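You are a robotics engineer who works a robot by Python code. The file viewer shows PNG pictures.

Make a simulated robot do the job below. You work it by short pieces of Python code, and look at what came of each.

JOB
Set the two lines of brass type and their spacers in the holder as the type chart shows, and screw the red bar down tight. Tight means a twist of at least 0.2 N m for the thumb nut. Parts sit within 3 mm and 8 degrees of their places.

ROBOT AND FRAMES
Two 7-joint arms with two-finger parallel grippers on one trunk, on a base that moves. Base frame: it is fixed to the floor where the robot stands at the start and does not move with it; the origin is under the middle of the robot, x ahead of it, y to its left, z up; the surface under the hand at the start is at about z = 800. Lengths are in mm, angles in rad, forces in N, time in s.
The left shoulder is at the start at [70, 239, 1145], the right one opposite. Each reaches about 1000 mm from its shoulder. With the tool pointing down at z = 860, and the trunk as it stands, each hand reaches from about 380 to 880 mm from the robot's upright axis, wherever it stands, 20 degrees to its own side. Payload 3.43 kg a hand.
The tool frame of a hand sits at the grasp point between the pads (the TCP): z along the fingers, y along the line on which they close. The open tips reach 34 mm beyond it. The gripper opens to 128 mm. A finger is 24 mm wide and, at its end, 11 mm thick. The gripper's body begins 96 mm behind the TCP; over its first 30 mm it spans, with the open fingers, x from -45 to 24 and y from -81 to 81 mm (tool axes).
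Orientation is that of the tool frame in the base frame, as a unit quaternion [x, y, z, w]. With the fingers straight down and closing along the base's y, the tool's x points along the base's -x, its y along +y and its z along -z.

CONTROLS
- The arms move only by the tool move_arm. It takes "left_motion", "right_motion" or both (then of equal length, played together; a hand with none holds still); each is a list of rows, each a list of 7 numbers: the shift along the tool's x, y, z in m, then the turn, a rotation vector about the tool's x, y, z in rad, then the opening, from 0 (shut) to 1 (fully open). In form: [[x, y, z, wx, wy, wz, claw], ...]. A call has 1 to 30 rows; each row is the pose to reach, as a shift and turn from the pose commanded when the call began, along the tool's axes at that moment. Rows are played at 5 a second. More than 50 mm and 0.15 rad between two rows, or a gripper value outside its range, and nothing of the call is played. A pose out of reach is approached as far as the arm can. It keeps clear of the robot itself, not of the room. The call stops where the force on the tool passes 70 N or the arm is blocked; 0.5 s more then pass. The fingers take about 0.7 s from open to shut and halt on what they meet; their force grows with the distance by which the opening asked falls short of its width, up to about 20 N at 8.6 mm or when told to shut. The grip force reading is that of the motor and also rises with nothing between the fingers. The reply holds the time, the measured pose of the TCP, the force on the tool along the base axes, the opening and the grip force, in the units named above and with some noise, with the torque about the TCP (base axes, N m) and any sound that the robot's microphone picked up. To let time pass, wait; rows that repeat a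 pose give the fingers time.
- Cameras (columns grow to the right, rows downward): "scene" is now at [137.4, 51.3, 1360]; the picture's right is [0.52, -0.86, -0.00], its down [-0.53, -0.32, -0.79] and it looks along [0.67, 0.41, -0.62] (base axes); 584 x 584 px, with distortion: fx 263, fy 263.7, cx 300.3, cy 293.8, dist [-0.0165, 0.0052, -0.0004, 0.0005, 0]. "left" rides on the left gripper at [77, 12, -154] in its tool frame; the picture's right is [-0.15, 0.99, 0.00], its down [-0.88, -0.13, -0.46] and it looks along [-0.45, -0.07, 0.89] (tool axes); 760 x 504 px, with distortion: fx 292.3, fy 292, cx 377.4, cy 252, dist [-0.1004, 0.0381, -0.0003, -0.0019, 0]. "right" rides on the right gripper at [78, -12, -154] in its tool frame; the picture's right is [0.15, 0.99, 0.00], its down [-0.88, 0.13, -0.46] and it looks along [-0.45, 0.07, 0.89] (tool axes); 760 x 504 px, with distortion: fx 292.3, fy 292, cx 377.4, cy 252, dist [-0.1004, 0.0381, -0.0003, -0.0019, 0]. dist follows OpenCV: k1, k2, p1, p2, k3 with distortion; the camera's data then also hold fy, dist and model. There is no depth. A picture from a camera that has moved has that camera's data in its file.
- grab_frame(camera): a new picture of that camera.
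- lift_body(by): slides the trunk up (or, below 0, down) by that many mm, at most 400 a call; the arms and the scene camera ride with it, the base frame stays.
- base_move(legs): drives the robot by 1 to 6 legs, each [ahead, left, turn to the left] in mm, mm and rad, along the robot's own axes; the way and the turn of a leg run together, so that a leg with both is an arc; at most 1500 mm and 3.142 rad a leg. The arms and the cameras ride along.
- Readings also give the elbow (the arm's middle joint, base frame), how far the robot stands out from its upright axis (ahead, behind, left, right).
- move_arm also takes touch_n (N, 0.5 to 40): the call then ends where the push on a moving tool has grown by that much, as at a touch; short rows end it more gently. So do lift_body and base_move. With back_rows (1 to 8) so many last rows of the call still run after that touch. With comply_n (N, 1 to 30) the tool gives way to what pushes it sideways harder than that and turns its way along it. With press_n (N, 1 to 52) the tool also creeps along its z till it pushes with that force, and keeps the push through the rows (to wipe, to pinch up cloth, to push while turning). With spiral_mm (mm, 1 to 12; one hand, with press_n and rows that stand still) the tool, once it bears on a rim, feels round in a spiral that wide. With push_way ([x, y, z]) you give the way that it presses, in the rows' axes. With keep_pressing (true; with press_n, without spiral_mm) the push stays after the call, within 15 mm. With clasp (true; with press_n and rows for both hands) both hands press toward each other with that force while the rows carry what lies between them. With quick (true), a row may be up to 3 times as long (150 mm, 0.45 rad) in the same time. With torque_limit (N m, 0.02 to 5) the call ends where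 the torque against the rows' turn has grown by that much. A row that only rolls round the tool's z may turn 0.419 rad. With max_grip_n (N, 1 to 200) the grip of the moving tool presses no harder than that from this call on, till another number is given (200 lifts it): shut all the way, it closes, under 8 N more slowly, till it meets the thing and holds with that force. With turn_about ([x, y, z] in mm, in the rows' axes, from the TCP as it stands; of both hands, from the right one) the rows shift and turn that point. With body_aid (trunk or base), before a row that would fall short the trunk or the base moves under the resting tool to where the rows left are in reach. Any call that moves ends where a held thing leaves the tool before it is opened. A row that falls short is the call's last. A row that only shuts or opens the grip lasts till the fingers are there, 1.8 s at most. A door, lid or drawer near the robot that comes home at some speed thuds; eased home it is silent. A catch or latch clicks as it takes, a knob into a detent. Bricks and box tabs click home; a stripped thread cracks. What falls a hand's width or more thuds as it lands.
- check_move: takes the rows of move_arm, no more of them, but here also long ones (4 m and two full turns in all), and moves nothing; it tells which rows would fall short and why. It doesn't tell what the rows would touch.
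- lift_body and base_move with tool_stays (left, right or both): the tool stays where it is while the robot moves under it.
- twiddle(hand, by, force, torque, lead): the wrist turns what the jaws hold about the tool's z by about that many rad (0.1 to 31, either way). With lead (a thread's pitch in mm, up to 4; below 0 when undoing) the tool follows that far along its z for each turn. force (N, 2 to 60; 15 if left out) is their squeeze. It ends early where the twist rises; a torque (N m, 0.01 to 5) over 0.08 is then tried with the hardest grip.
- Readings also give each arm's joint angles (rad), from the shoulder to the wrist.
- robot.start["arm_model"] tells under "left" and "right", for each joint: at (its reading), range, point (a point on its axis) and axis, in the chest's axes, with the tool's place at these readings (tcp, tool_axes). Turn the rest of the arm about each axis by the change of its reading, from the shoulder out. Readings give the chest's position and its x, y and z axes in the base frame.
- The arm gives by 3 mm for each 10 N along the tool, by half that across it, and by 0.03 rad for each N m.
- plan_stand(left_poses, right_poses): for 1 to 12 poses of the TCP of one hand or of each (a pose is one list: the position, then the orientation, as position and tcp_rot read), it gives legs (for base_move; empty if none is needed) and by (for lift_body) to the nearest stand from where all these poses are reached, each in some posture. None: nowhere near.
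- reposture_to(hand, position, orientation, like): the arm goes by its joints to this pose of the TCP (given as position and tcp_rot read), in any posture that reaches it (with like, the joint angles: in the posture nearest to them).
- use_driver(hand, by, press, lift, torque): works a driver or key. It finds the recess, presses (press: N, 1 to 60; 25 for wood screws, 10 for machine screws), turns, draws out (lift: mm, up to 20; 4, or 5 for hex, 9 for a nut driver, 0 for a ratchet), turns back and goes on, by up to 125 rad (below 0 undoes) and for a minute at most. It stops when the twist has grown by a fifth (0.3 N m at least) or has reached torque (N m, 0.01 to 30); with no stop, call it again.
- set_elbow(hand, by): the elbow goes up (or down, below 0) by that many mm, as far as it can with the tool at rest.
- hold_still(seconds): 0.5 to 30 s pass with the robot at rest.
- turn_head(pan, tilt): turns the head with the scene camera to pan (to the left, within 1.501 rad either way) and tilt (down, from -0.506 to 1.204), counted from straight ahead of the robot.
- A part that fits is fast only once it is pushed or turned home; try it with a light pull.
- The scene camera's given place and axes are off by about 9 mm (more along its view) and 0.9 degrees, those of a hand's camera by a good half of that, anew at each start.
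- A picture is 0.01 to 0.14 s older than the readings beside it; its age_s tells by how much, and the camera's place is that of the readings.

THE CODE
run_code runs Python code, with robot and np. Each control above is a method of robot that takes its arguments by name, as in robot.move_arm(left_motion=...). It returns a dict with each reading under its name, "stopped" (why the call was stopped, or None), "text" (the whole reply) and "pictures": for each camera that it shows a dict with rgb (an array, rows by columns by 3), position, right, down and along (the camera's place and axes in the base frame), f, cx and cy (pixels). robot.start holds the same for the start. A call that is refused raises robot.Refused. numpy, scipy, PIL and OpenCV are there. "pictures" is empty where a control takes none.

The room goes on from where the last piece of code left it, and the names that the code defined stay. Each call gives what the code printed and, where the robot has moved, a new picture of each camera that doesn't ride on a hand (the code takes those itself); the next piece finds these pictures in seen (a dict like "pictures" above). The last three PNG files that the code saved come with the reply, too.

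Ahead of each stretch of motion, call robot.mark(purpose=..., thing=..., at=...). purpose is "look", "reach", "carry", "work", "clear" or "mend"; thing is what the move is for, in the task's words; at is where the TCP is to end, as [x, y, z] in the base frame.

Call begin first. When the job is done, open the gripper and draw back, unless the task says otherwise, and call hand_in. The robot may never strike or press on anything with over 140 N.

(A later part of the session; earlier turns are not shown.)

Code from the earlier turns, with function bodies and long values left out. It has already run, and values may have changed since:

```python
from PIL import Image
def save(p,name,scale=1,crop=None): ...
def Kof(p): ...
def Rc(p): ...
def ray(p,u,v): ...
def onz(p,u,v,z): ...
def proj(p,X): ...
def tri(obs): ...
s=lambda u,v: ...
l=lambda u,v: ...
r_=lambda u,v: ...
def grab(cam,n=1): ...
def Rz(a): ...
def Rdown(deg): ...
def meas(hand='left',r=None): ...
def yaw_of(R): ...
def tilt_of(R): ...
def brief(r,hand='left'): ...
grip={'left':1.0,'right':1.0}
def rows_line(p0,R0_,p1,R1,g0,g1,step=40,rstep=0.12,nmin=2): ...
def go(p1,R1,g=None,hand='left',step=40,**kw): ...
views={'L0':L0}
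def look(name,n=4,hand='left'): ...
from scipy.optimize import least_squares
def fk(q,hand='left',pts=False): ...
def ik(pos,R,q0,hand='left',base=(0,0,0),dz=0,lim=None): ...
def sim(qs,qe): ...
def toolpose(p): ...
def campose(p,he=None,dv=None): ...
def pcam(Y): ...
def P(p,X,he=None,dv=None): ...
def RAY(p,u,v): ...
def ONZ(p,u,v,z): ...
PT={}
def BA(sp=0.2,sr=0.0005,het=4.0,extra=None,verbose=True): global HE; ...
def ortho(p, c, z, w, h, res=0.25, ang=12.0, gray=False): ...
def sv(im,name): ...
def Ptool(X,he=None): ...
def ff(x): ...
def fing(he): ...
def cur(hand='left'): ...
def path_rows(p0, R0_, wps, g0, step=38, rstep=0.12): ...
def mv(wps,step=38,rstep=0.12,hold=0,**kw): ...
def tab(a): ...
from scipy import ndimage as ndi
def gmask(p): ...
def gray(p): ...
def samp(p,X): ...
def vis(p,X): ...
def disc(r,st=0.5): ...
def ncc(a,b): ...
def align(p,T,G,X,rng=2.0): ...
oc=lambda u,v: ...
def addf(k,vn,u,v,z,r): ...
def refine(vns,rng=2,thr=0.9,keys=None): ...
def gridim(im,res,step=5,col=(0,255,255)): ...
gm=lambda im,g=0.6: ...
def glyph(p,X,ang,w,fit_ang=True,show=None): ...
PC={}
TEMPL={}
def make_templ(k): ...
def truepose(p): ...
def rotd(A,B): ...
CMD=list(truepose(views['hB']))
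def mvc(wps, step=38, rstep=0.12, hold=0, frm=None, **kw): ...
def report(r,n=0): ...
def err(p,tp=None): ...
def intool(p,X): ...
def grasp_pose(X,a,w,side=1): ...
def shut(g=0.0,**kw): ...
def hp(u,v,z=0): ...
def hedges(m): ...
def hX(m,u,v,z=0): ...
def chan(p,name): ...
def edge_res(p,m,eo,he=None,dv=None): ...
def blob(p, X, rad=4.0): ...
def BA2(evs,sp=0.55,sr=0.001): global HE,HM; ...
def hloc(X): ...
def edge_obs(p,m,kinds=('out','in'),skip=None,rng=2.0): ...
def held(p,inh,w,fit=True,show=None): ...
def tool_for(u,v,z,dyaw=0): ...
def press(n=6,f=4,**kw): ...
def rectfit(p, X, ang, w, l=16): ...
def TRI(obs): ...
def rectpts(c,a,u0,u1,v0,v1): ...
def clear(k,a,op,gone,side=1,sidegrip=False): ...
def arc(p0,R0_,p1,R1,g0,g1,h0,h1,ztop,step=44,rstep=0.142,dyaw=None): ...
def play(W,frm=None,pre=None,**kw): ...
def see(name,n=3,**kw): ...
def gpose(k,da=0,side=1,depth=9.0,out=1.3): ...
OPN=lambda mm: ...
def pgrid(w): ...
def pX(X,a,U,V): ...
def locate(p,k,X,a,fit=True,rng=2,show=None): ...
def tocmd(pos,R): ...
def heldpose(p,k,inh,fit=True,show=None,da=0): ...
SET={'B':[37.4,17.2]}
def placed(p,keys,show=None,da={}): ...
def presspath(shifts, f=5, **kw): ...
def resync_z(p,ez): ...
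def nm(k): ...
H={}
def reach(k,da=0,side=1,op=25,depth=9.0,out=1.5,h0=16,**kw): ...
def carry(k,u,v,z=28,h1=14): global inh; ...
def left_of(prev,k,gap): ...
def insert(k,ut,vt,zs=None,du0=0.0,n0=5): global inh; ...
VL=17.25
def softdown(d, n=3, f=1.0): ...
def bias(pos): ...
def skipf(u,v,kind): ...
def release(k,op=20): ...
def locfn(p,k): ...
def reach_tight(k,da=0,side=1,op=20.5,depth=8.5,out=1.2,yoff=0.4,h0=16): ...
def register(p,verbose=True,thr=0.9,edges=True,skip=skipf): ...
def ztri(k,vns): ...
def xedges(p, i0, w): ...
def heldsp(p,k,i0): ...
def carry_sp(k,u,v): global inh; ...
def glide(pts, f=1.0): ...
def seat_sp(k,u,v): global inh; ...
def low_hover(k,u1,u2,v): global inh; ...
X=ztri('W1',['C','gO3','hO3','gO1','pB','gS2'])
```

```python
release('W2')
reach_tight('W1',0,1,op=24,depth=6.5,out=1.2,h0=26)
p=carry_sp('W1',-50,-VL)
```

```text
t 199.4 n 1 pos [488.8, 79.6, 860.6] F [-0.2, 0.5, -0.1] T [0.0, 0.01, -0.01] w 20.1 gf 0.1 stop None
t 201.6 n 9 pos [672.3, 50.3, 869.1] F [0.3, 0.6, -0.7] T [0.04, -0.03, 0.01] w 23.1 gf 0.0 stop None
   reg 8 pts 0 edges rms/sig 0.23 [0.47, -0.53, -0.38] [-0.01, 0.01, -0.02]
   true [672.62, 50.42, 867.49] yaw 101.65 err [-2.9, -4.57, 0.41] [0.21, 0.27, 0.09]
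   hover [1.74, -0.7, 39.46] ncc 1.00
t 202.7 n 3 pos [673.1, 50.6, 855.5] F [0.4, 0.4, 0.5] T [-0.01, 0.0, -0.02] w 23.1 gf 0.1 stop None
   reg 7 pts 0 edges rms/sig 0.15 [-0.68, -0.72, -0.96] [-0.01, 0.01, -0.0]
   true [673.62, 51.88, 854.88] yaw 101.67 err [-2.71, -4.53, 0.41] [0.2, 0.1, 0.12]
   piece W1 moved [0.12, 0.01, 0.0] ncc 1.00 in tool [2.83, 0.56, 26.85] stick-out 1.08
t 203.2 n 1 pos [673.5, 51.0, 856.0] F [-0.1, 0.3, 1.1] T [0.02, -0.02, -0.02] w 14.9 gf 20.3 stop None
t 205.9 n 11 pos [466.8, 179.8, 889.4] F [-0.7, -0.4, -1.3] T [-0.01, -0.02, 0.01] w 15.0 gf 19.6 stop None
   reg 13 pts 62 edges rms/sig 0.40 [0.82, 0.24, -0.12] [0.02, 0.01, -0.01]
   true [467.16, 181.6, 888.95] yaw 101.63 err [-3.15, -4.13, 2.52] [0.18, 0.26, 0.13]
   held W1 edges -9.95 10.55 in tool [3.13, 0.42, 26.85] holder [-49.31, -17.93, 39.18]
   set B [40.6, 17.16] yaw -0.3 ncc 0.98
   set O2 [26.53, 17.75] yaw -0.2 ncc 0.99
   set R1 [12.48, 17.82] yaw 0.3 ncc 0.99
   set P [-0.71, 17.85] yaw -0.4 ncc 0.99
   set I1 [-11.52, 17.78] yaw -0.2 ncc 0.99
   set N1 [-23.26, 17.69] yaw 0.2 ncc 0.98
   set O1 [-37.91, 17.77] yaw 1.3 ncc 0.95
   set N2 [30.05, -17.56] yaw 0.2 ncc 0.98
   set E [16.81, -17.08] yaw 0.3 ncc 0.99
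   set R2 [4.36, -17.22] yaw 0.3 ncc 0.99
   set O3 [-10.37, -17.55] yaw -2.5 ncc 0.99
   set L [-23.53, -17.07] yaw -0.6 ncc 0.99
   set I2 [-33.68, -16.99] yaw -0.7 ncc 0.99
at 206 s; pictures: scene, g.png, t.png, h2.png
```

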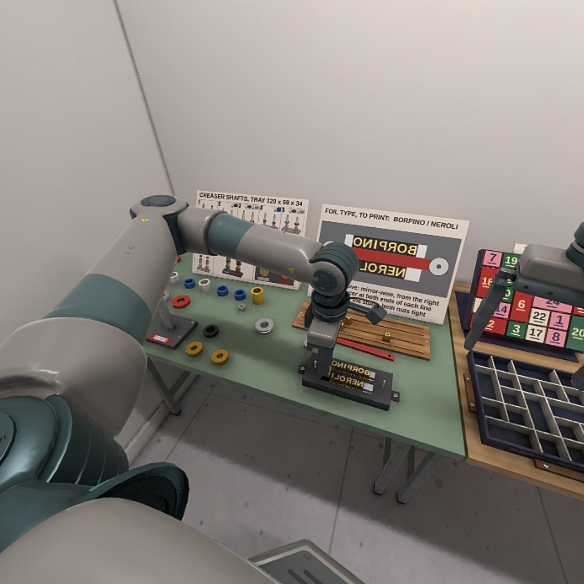

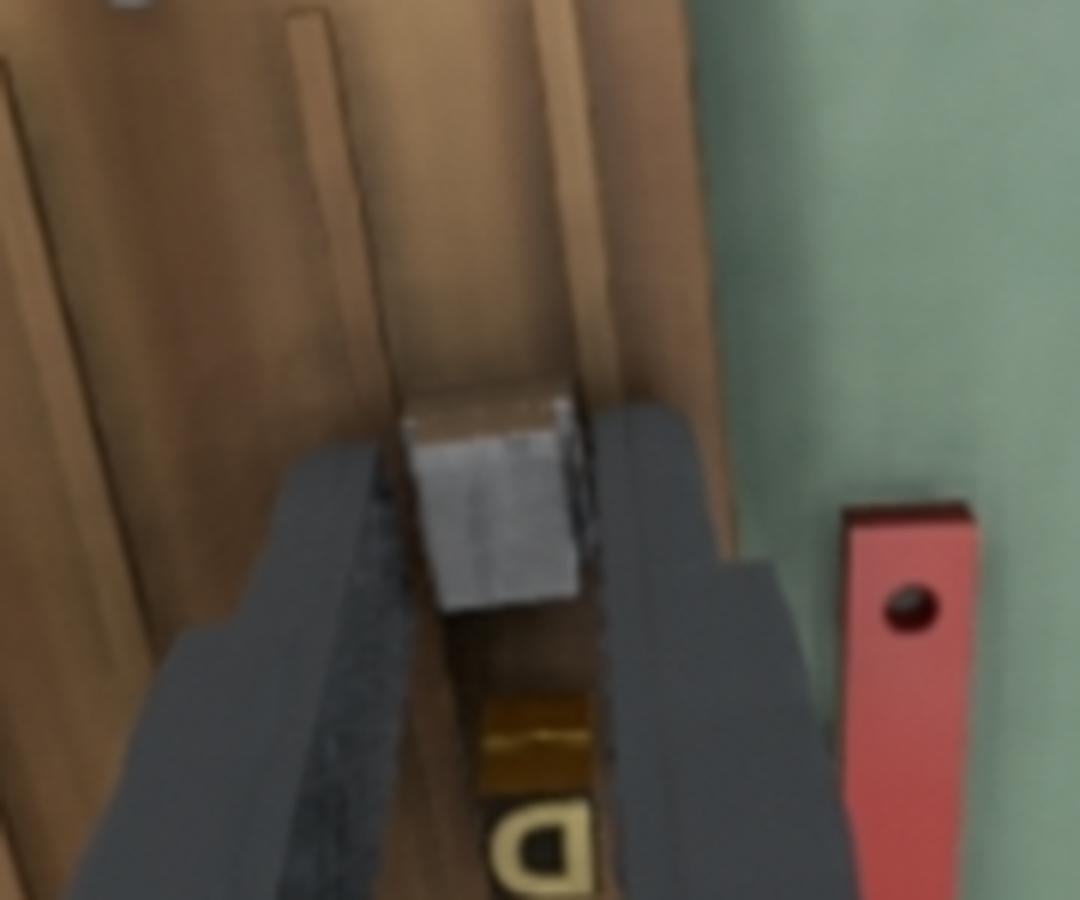

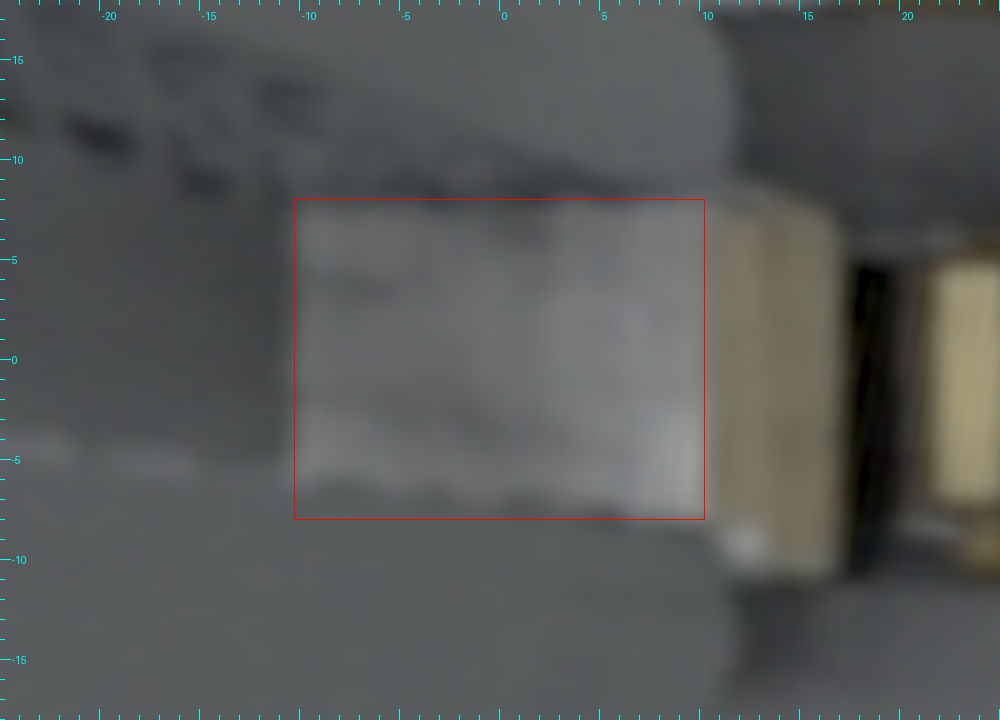

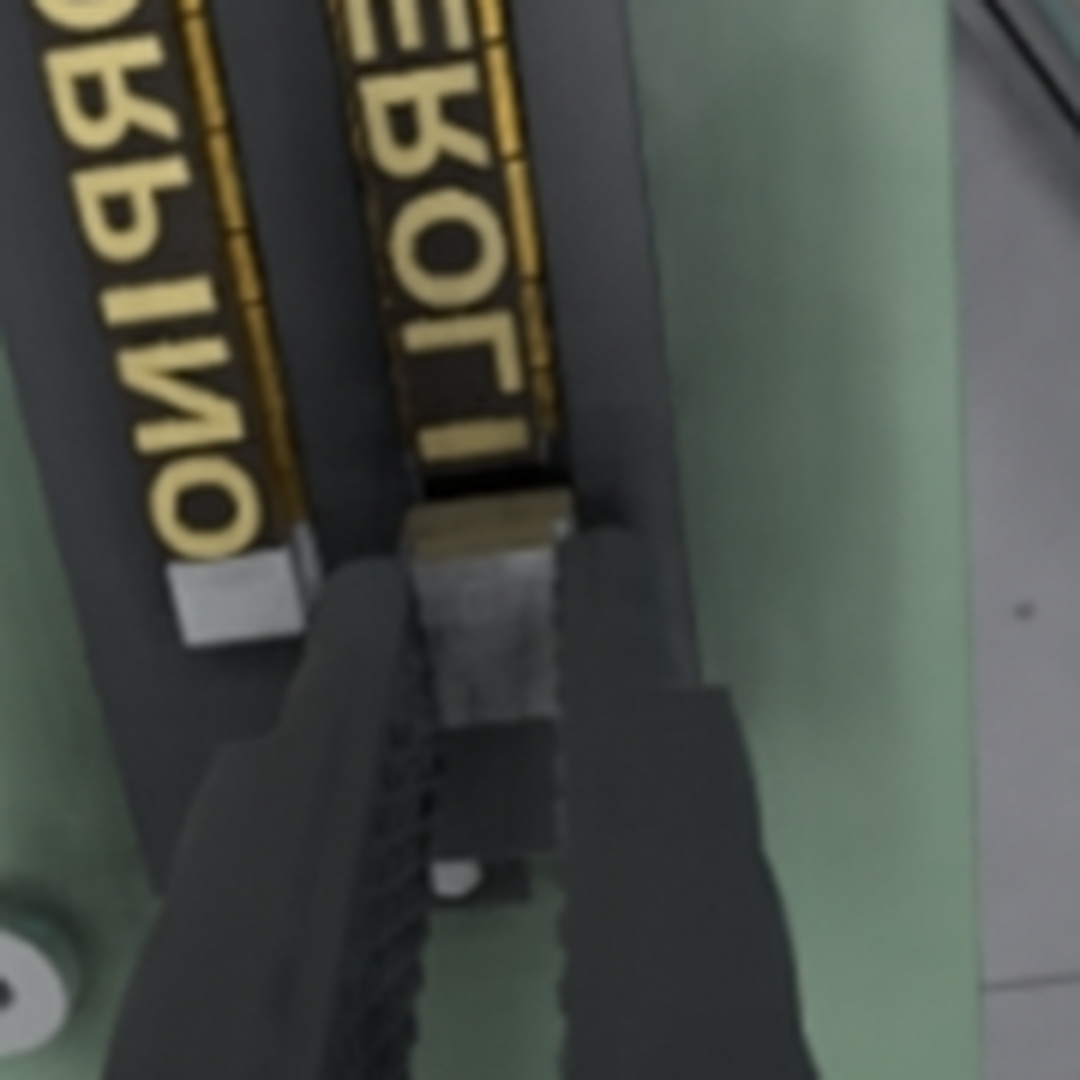

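```python
p=low_hover('W1',-50.0,-48.3,-VL)
if abs(H['at'][0]+48.3)<1.5 and abs(H['at'][1]+VL)<1.5 and H['at'][2]>21.8:
    p=seat_sp('W1',-48.3,-VL)
bc=(PT['bR']+PT['bL'])/2; d=PT['bR']-PT['bL']; ba=np.degrees(np.arctan2(d[0],-d[1])); print(bc,ba,PT['bR'],PT['bL'])
sv(np.vstack([gridim(gm(ortho(views[v],bc,bc[2],200,44,0.11,ba),0.8),0.11,10) for v in('C','gW1','gS1')]),'bar.png')
```

```text
t 207.2 n 6 pos [467.2, 179.9, 872.8] F [0.8, 0.0, 0.5] T [0.03, -0.05, -0.02] w 15.0 gf 19.7 stop None
   reg 12 pts 60 edges rms/sig 0.46 [-1.54, 0.9, -0.79] [0.01, 0.07, 0.01]
   true [467.66, 181.27, 873.32] yaw 101.66 err [-3.52, -3.6, 2.52] [0.2, 0.26, 0.15]
   held W1 edges -10.30 10.30 in tool [3.13, 0.42, 26.85] holder [-48.9, -17.5, 23.56]
   set B [40.61, 17.15] yaw -0.3 ncc 0.97
   set O2 [26.54, 17.78] yaw 1.3 ncc 0.99
   set R1 [12.53, 17.85] yaw 0.2 ncc 0.98
   set P [-0.72, 17.87] yaw -0.4 ncc 0.99
   set I1 [-11.51, 17.75] yaw -0.0 ncc 0.99
   set N1 [-23.27, 17.69] yaw 0.2 ncc 0.99
   set O1 [-37.81, 17.77] yaw -1.3 ncc 0.95
   set N2 [30.08, -17.56] yaw 0.1 ncc 0.98
   set E [16.84, -17.07] yaw 0.2 ncc 0.99
   set R2 [4.39, -17.19] yaw -0.0 ncc 0.99
   set O3 [-10.4, -17.55] yaw -2.2 ncc 0.99
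   set L [-23.5, -17.1] yaw -0.3 ncc 0.99
   set I2 [-33.69, -17.02] yaw -0.5 ncc 0.99
t 209.6 n 11 pos [467.6, 178.6, 860.5] F [-1.4, 0.9, 7.4] T [0.07, 0.07, -0.04] w 15.0 gf 20.0 stop None
   reg 10 pts 57 edges rms/sig 0.46 [-0.23, -1.66, -0.98] [-0.01, 0.07, 0.04]
   true [468.14, 180.4, 859.78] yaw 101.61 err [-3.4, -3.94, 4.89] [0.29, 0.27, 0.11]
   held W1 edges -10.30 12.10 in tool [4.03, 0.42, 26.85] holder [-47.09, -17.2, 10.01]
   set B [40.48, 17.16] yaw -0.2 ncc 0.97
   set O2 [26.43, 17.78] yaw 0.3 ncc 0.99
   set R1 [12.4, 17.86] yaw 0.2 ncc 0.99
   set P [-0.8, 17.86] yaw -0.2 ncc 0.99
   set I1 [-11.61, 17.74] yaw 0.0 ncc 0.99
   set N1 [-23.36, 17.71] yaw -0.1 ncc 0.99
   set N2 [30.78, -17.6] yaw 0.2 ncc 0.97
   set E [17.57, -17.09] yaw -0.0 ncc 0.99
   set R2 [5.09, -17.21] yaw -0.1 ncc 0.99
   set O3 [-9.69, -17.55] yaw -1.5 ncc 0.99
   set L [-22.81, -17.06] yaw -0.3 ncc 0.99
[609.1 146.8 806.5] 7.126365092374113 [619.   67.6 806.4] [599.2 226.  806.6]
at 210 s; pictures: scene, t.png, q.png, bar.png
```

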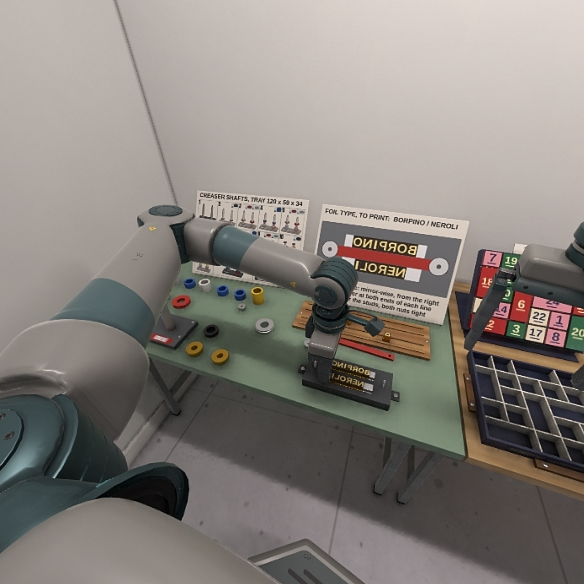

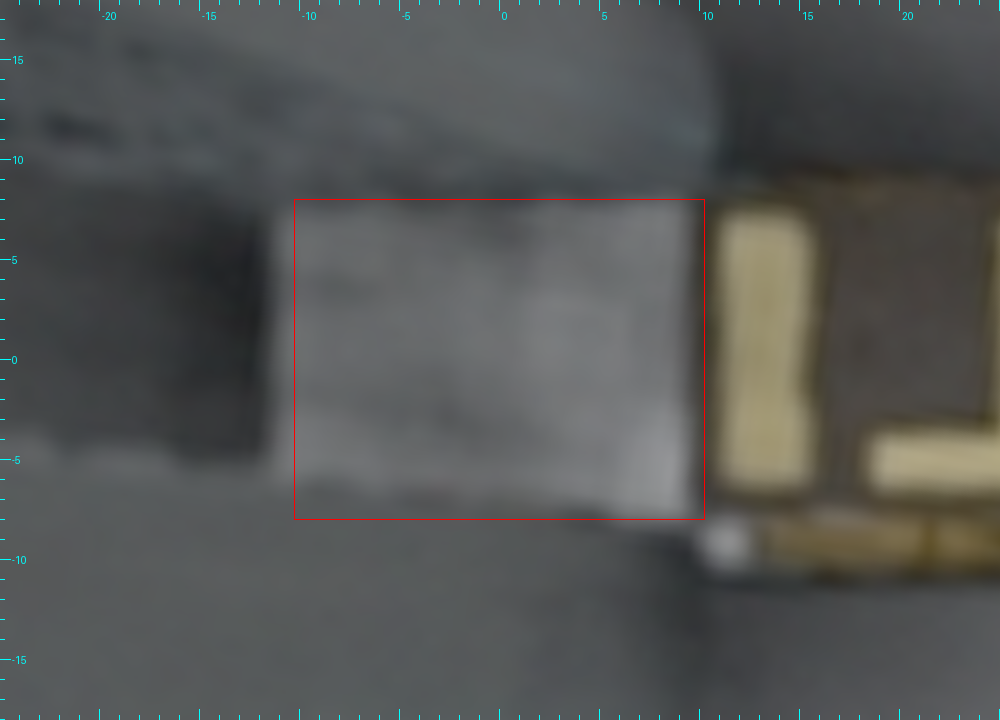

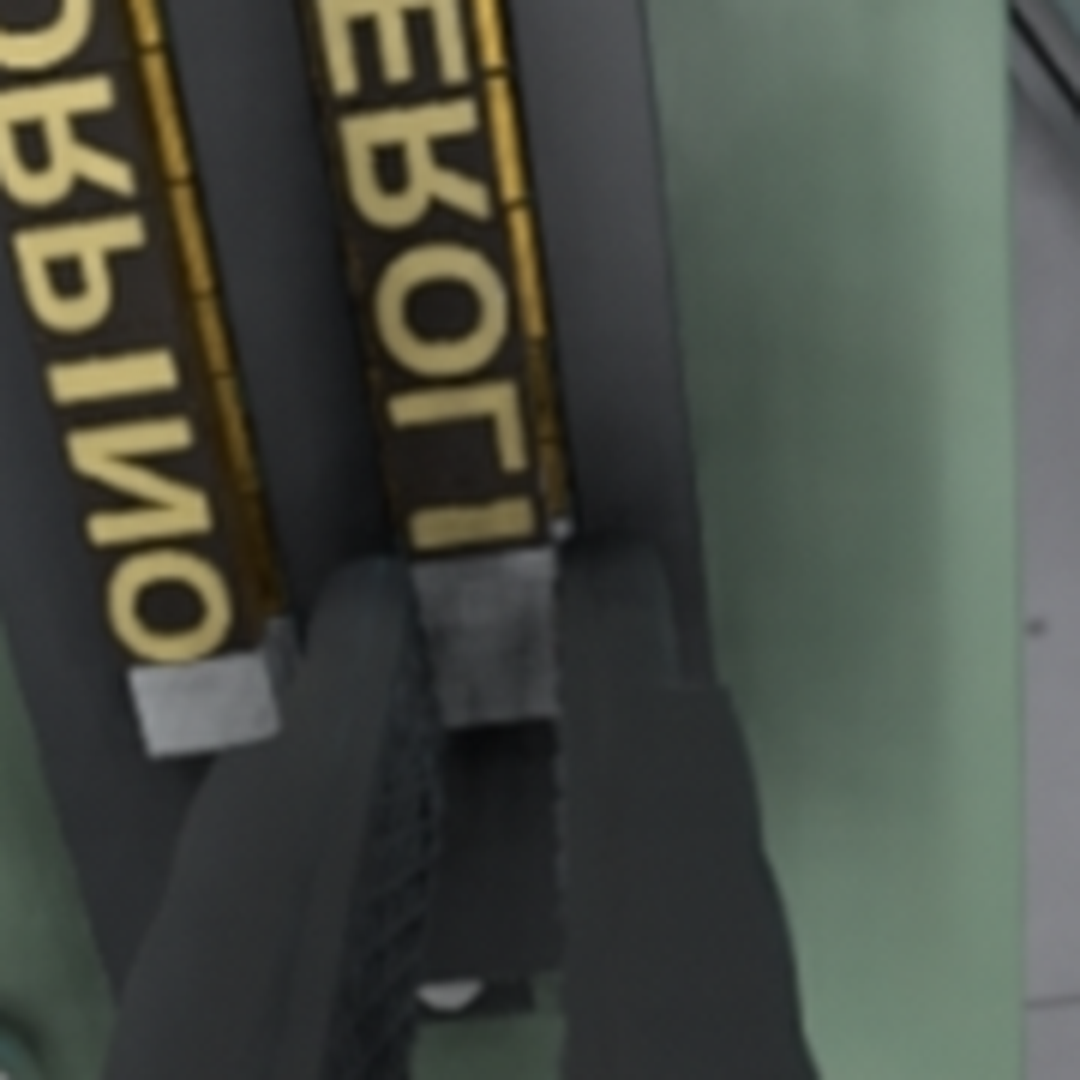

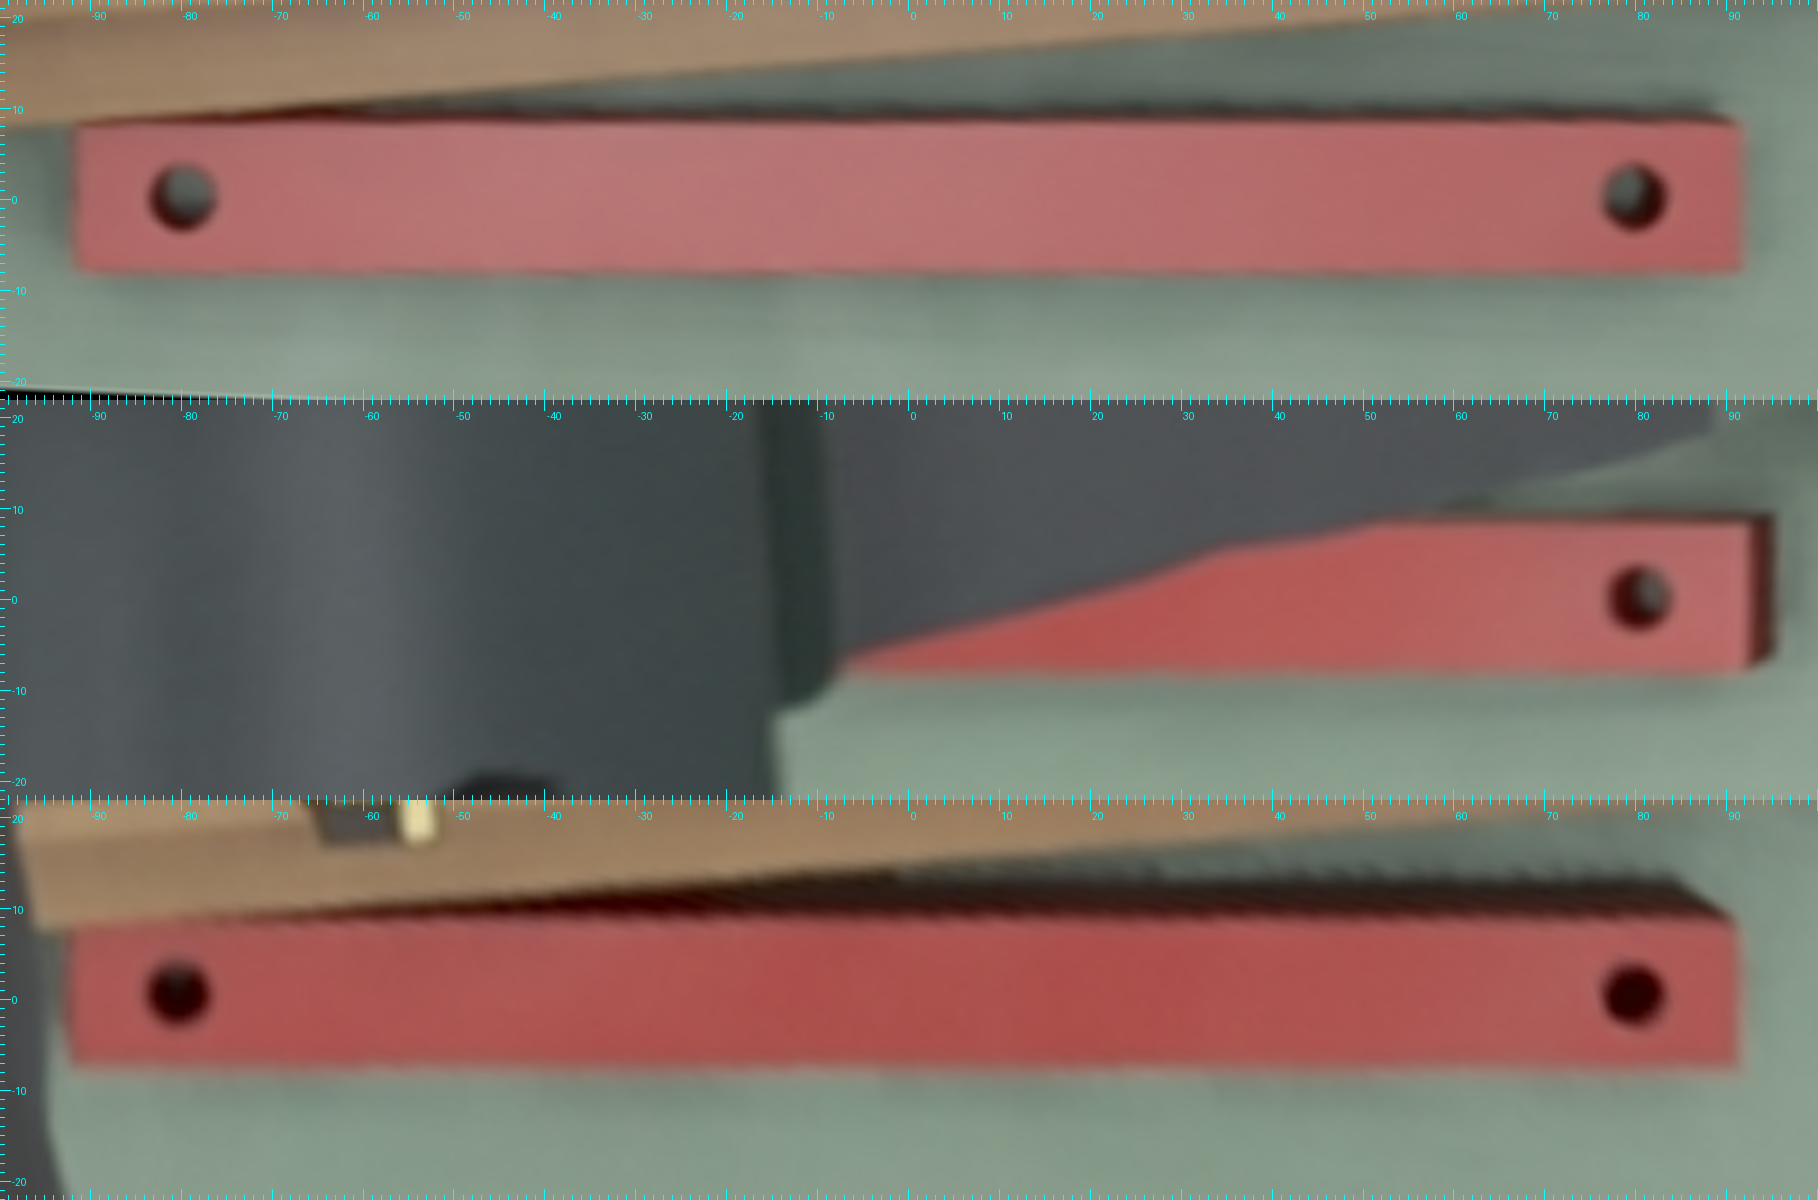

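```python
def red(p):
    if 'red' not in p: p['red']=ndi.spline_filter(p['rgb'][...,0].astype(float),order=3)
    return p['red']
def sampc(p,X,ch):
    uv=P(p,X); return ndi.map_coordinates(ch,[uv[...,1],uv[...,0]],order=3,prefilter=False,mode='nearest')
def circ(p,X,r0,ch,sign,rng=1.8,n=36):
    # circle lying level: centre and radius from its edge; sign=+1 if brighter outside
    X=np.array(X,float)
    for it in range(3):
        th=np.arange(n)*2*np.pi/n; N=np.c_[np.cos(th),np.sin(th),0*th]; ds=np.arange(-rng,rng,0.05)
        pr=sampc(p,X+N[:,None,:]*(r0+ds)[None,:,None],ch); g=sign*ndi.gaussian_filter1d(pr,4,axis=1,order=1,mode='nearest')
        e=ds[g.argmax(1)]; w=np.clip(g.max(1)/np.median(g.max(1)),0,1)
        s_=least_squares(lambda x:w*(N[:,:2]@x[:2]+x[2]-e),[0,0,0],loss='soft_l1',f_scale=0.15)
        X=X+[*s_.x[:2],0]; r0+=s_.x[2]
    return X,r0,np.sqrt(np.mean(s_.fun**2))
for k in('bR','bL'):
    o=[];rs=[]
    for v,q in views.items():
        if 'dv' in q and v not in('L0','A','A2','C0','pN2b') and vis(q,disc(7,1)+PT[k]):
            X,r0,e=circ(q,[*PT[k][:2],807.3],3.6,red(q),1)
            if e<0.2: o.append((q,P(q,X))); rs.append(r0)
    X=TRI(o); print(k,len(o),np.round(X,2).tolist(),np.median(rs),np.std([P(q,X)-uv for q,uv in o])); PT[k+'2']=X
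print(np.linalg.norm(PT['bR2']-PT['bL2']))
for k in('n1','n2'):
    o=[];rs=[];r2=[]
    for v,q in views.items():
        if 'dv' in q and v not in('L0','pN2b') and vis(q,disc(15,1)+PT[k]):
            X,r0,e=circ(q,PT[k],2.9,red(q),1); X2,r1,e2=circ(q,X,11.5,red(q),-1,2.5)
            if e2<0.35: o.append((q,P(q,X2))); rs.append(r1); r2.append(r0)
    X=TRI(o); print(k,len(o),np.round(X,2).tolist(),np.median(rs),np.median(r2),np.std([P(q,X)-uv for q,uv in o])); PT[k+'t']=X
tiles=[np.array(Image.fromarray(views[v]['rgb']).crop((int(u)-30,int(w)-30,int(u)+30,int(w)+30)).resize((600,600),Image.BICUBIC)) for v in('gL','gS1','hB') for u,w in [P(views[v],PT['n1'])]]
sv(gm(np.hstack(tiles),0.8),'n.png')
bc=(PT['bR2']+PT['bL2'])/2; d=PT['bR2']-PT['bL2']; ba=np.degrees(np.arctan2(d[0],-d[1])); print(bc,ba)
r_,u_=tab(ba)
sv(np.hstack([gridim(gm(ortho(views[v],bc+r_*80+u_*8,bc[2],44,50,0.075,ba),0.8),0.075,5) for v in('C','pB','hW1')]),'bar.png')
```

```text
bR 56 [619.19, 67.29, 806.01] 3.533618894234232 0.1400250909523992
bL 43 [599.26, 226.22, 805.85] 3.320935562710867 0.1150463211231374
160.175488730883
n1 18 [545.94, 269.08, 810.8] 12.378555293652608 3.7945111634311015 0.2049602550622007
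n2 5 [571.45, 529.04, 810.3] 12.481425371504313 3.3695681382375278 0.06819315866385117
[609.2 146.8 805.9] 7.147532950530983
at 210 s; pictures: n.png, bar.png
```

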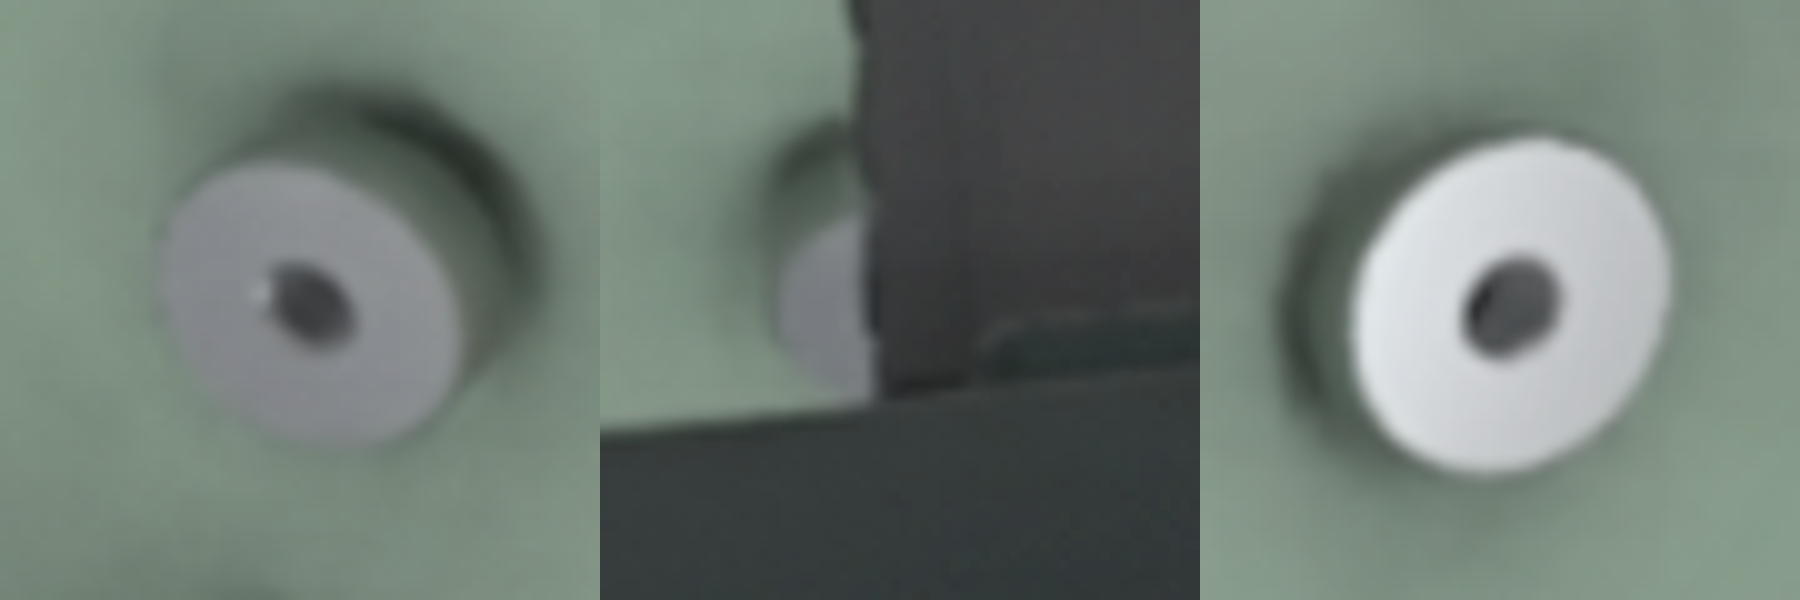

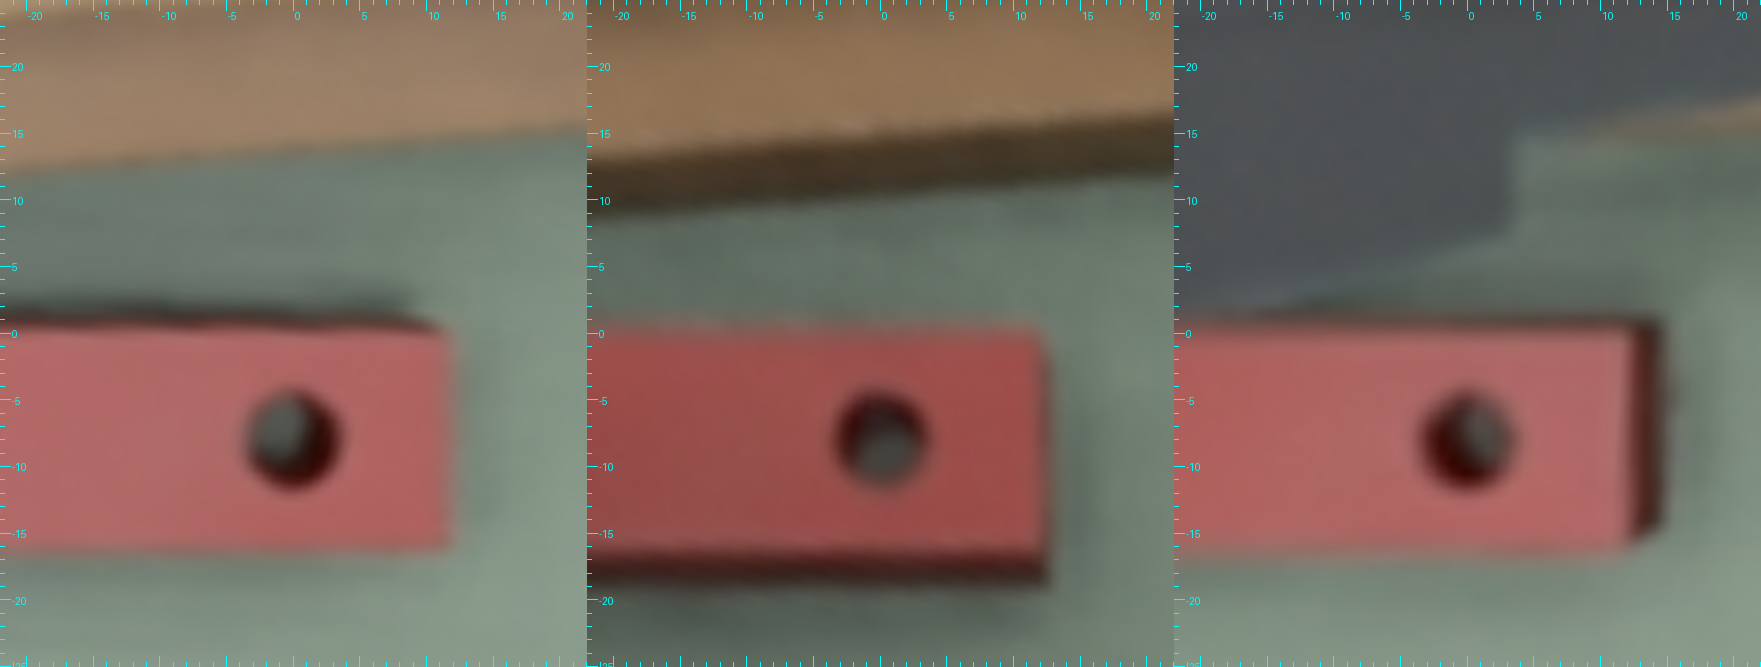

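```python
SET['W1']=[-48.0,-17.2]
release('W1')
rb,ub=tab(ba); ZB=805.95
gpos=bc+rb*92-ub*0.85; gpos[2]=801.7+34; Rb=Rdown(ba+90)
robot.mark(purpose='reach',thing='red bar',at=gpos.round().tolist())
r=play(arc(*CMD,*tocmd(gpos+[0,0,12],Rb),grip['left'],OPN(22),24,14,900))
p=see('hbar',edges=False)
X,r0,e=circ(p,PT['bR2'],3.5,red(p),1) if 1 else 0
print(X-PT['bR2'],r0,e,intool(p,PT['bR2'])); save(p,'g.png',6,(290,130,470,300))
```

```text
t 211.1 n 1 pos [467.4, 178.9, 860.7] F [-0.5, -0.6, -0.2] T [-0.03, -0.02, -0.02] w 19.7 gf 0.0 stop None
t 213.5 n 10 pos [619.1, 52.3, 848.5] F [-0.2, 0.3, 0.8] T [0.0, -0.01, -0.01] w 22.3 gf 0.0 stop None
   reg 8 pts 0 edges rms/sig 0.47 [-0.44, 0.44, 0.5] [0.0, -0.0, -0.06]
   true [620.24, 53.64, 847.47] yaw 97.06 err [-2.32, -5.4, 1.2] [0.17, 0.16, 0.05]
[-0.1  0.4  0. ] 3.504097800660811 0.06442218609264741 [-13.7  -0.6  41.5]
at 213 s; pictures: scene, g.png
```

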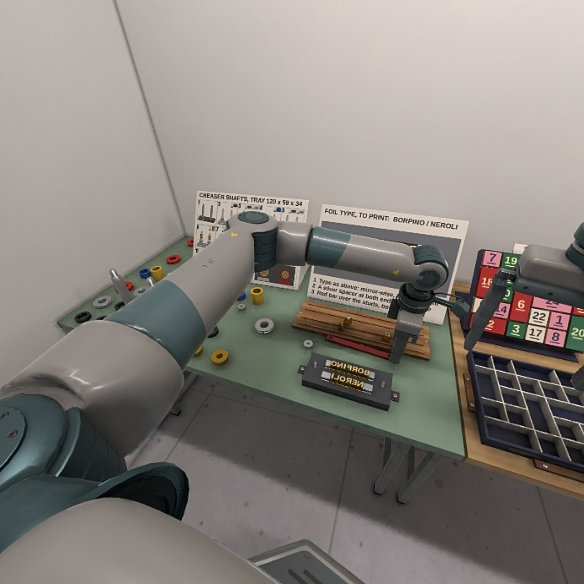

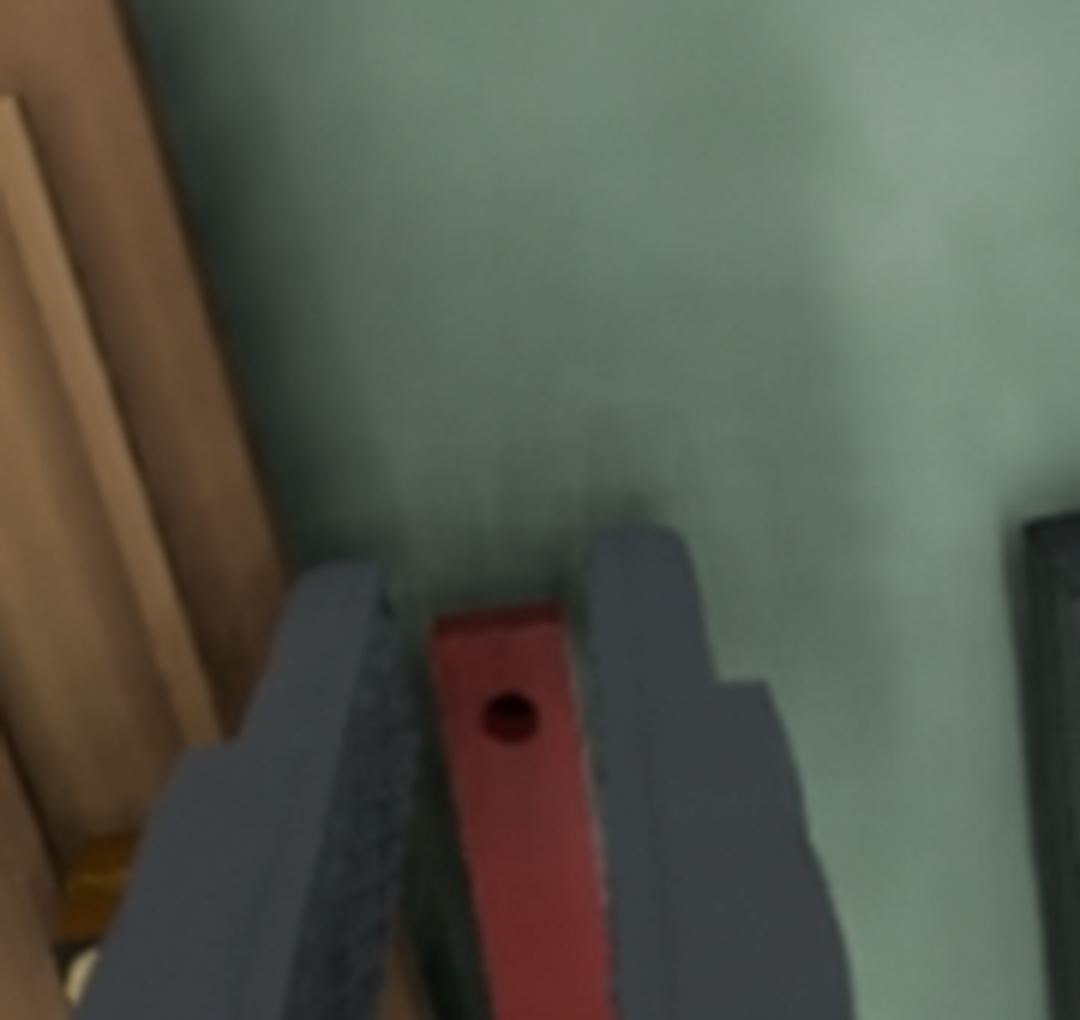

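```python
t,R=truepose(p); d=R@np.array([-1.8,0.3,0]); d[2]=-(t[2]-835.8)+1.6
r=softdown(d); p=look('gbar',3); register(p,edges=False); CMD[0][2]+=(truepose(p)[0][2]-t[2])-d[2]; err(p)
X,r0,e=circ(p,PT['bR2'],3.5,red(p),1); print(X-PT['bR2'],r0,e,intool(p,X)); save(p,'g.png',6,(290,130,470,300))
```

```text
t 214.5 n 3 pos [619.6, 54.1, 837.1] F [0.2, 0.2, 0.6] T [0.0, 0.0, -0.02] w 22.3 gf 0.1 stop None
   reg 7 pts 0 edges rms/sig 0.37 [0.46, 0.06, -0.1] [-0.02, 0.02, -0.02]
   true [619.76, 55.42, 836.16] yaw 97.05 err [-2.29, -5.37, 1.2] [0.21, 0.12, 0.05]
[-0.2  0.5  0. ] 3.475415297349373 0.08736891516963463 [-12.3  -0.7  30.2]
at 215 s; pictures: scene, g.png
```

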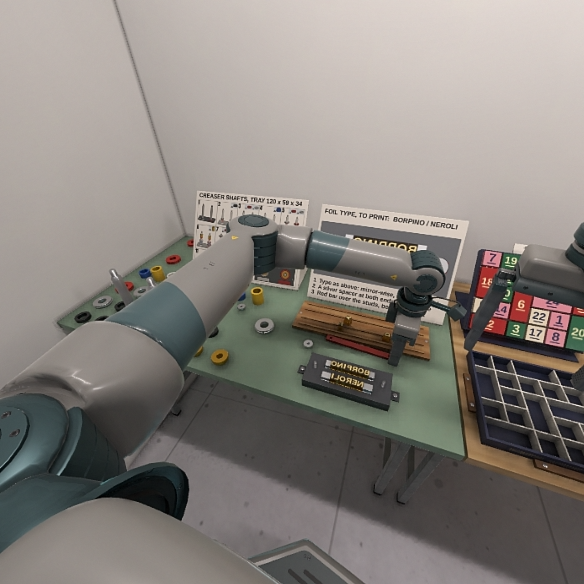

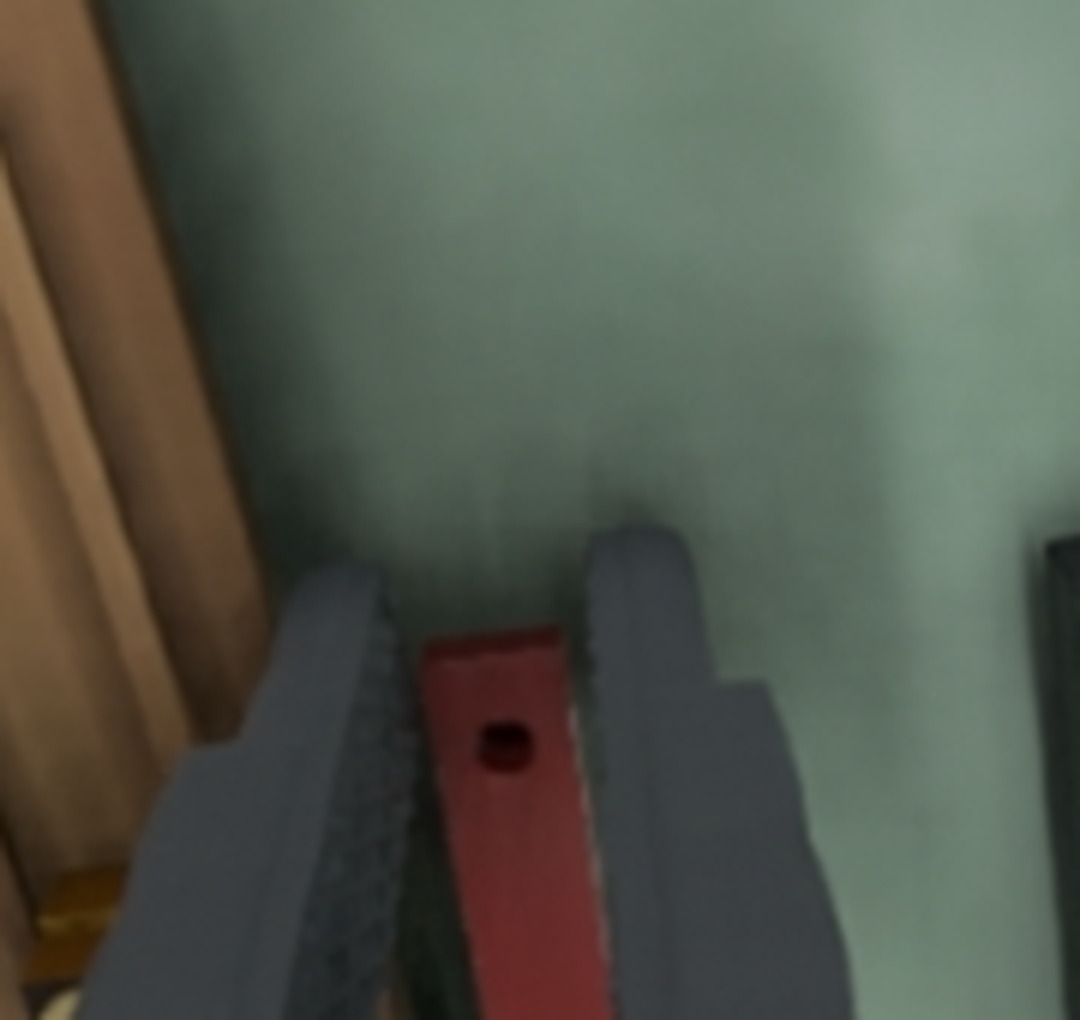

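```python
for k in('bR','bL'): TEMPL.pop(k,None)
r=shut()
robot.mark(purpose='work',thing='red bar (slide it clear of the tray)',at=(truepose(p)[0]-ub*14).round().tolist())
r=play([(CMD[0]-ub*s+[0,0,0.6],CMD[1],0) for s in(3,8,12.5,14)])
r=shut(OPN(26))
p=see('dbar',edges=False)
X,r0,e=circ(p,PT['bR2']-ub*15,3.5,red(p),1,2.5); print(X,r0,e,intool(p,X))
def baredges(p,Xh,ang,us,side=(1,-1),z=None):
    # line of the bar's long top edges, as v against u from the point Xh
    r_,u_=tab(ang); c=p['rgb'].astype(float); ch=ndi.spline_filter(c[...,0]-0.8*c[...,1],order=3); out={}
    for sg in side:
        pts=[]
        for u in us:
            vs=sg*np.arange(4,13,0.05); G=Xh+r_*u+vs[:,None,None]*u_+np.linspace(-2,2,5)[None,:,None]*r_
            if not vis(p,np.array([Xh+r_*u+u_*sg*6.5,Xh+r_*u+u_*sg*9.5])): continue
            pr=sampc(p,G,red(p) if z=='r' else ch).mean(1); g=-ndi.gaussian_filter1d(pr,6,order=1,mode='nearest'); pts.append((u,vs[g.argmax()]))
        out[sg]=np.array(pts)
    return out
eb=baredges(p,X,ba,np.arange(-100,10,8)); print(eb); save(p,'g.png',4,(250,130,520,380))
```

```text
t 215.1 n 1 pos [619.3, 54.1, 837.1] F [0.1, -0.1, -0.1] T [-0.02, -0.01, -0.03] w 16.3 gf 19.9 stop None
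t 216.3 n 4 pos [606.9, 52.1, 836.3] F [0.0, 0.6, 0.2] T [0.0, 0.0, -0.04] w 16.3 gf 20.4 stop None
t 216.8 n 1 pos [606.4, 52.3, 836.3] F [0.1, 0.5, -0.3] T [-0.02, 0.0, 0.0] w 25.8 gf 0.1 stop None
   reg 6 pts 0 edges rms/sig 0.15 [-0.9, -0.28, -1.2] [-0.01, 0.01, 0.01]
   true [606.03, 54.23, 835.88] yaw 97.16 err [-2.13, -4.82, 0.31] [0.16, 0.18, 0.15]
[604.5  66.3 806. ] 3.5486135468877804 0.05583957153992304 [-12.2  -0.   29.9]
{1: array([[-76. ,   8.9],
       [-68. ,   8.8],
       [-60. ,   8.6],
       [-52. ,   8.6],
       [-44. ,   8.7],
       [-36. ,   8.6],
       [-28. ,   8.6],
       [-20. ,   8.5],
       [-12. ,   8.5],
       [ -4. ,   8.5],
       [  4. ,   8.3]]), -1: array([[ 4. , -8.7]])}
at 217 s; pictures: scene, g.png
```

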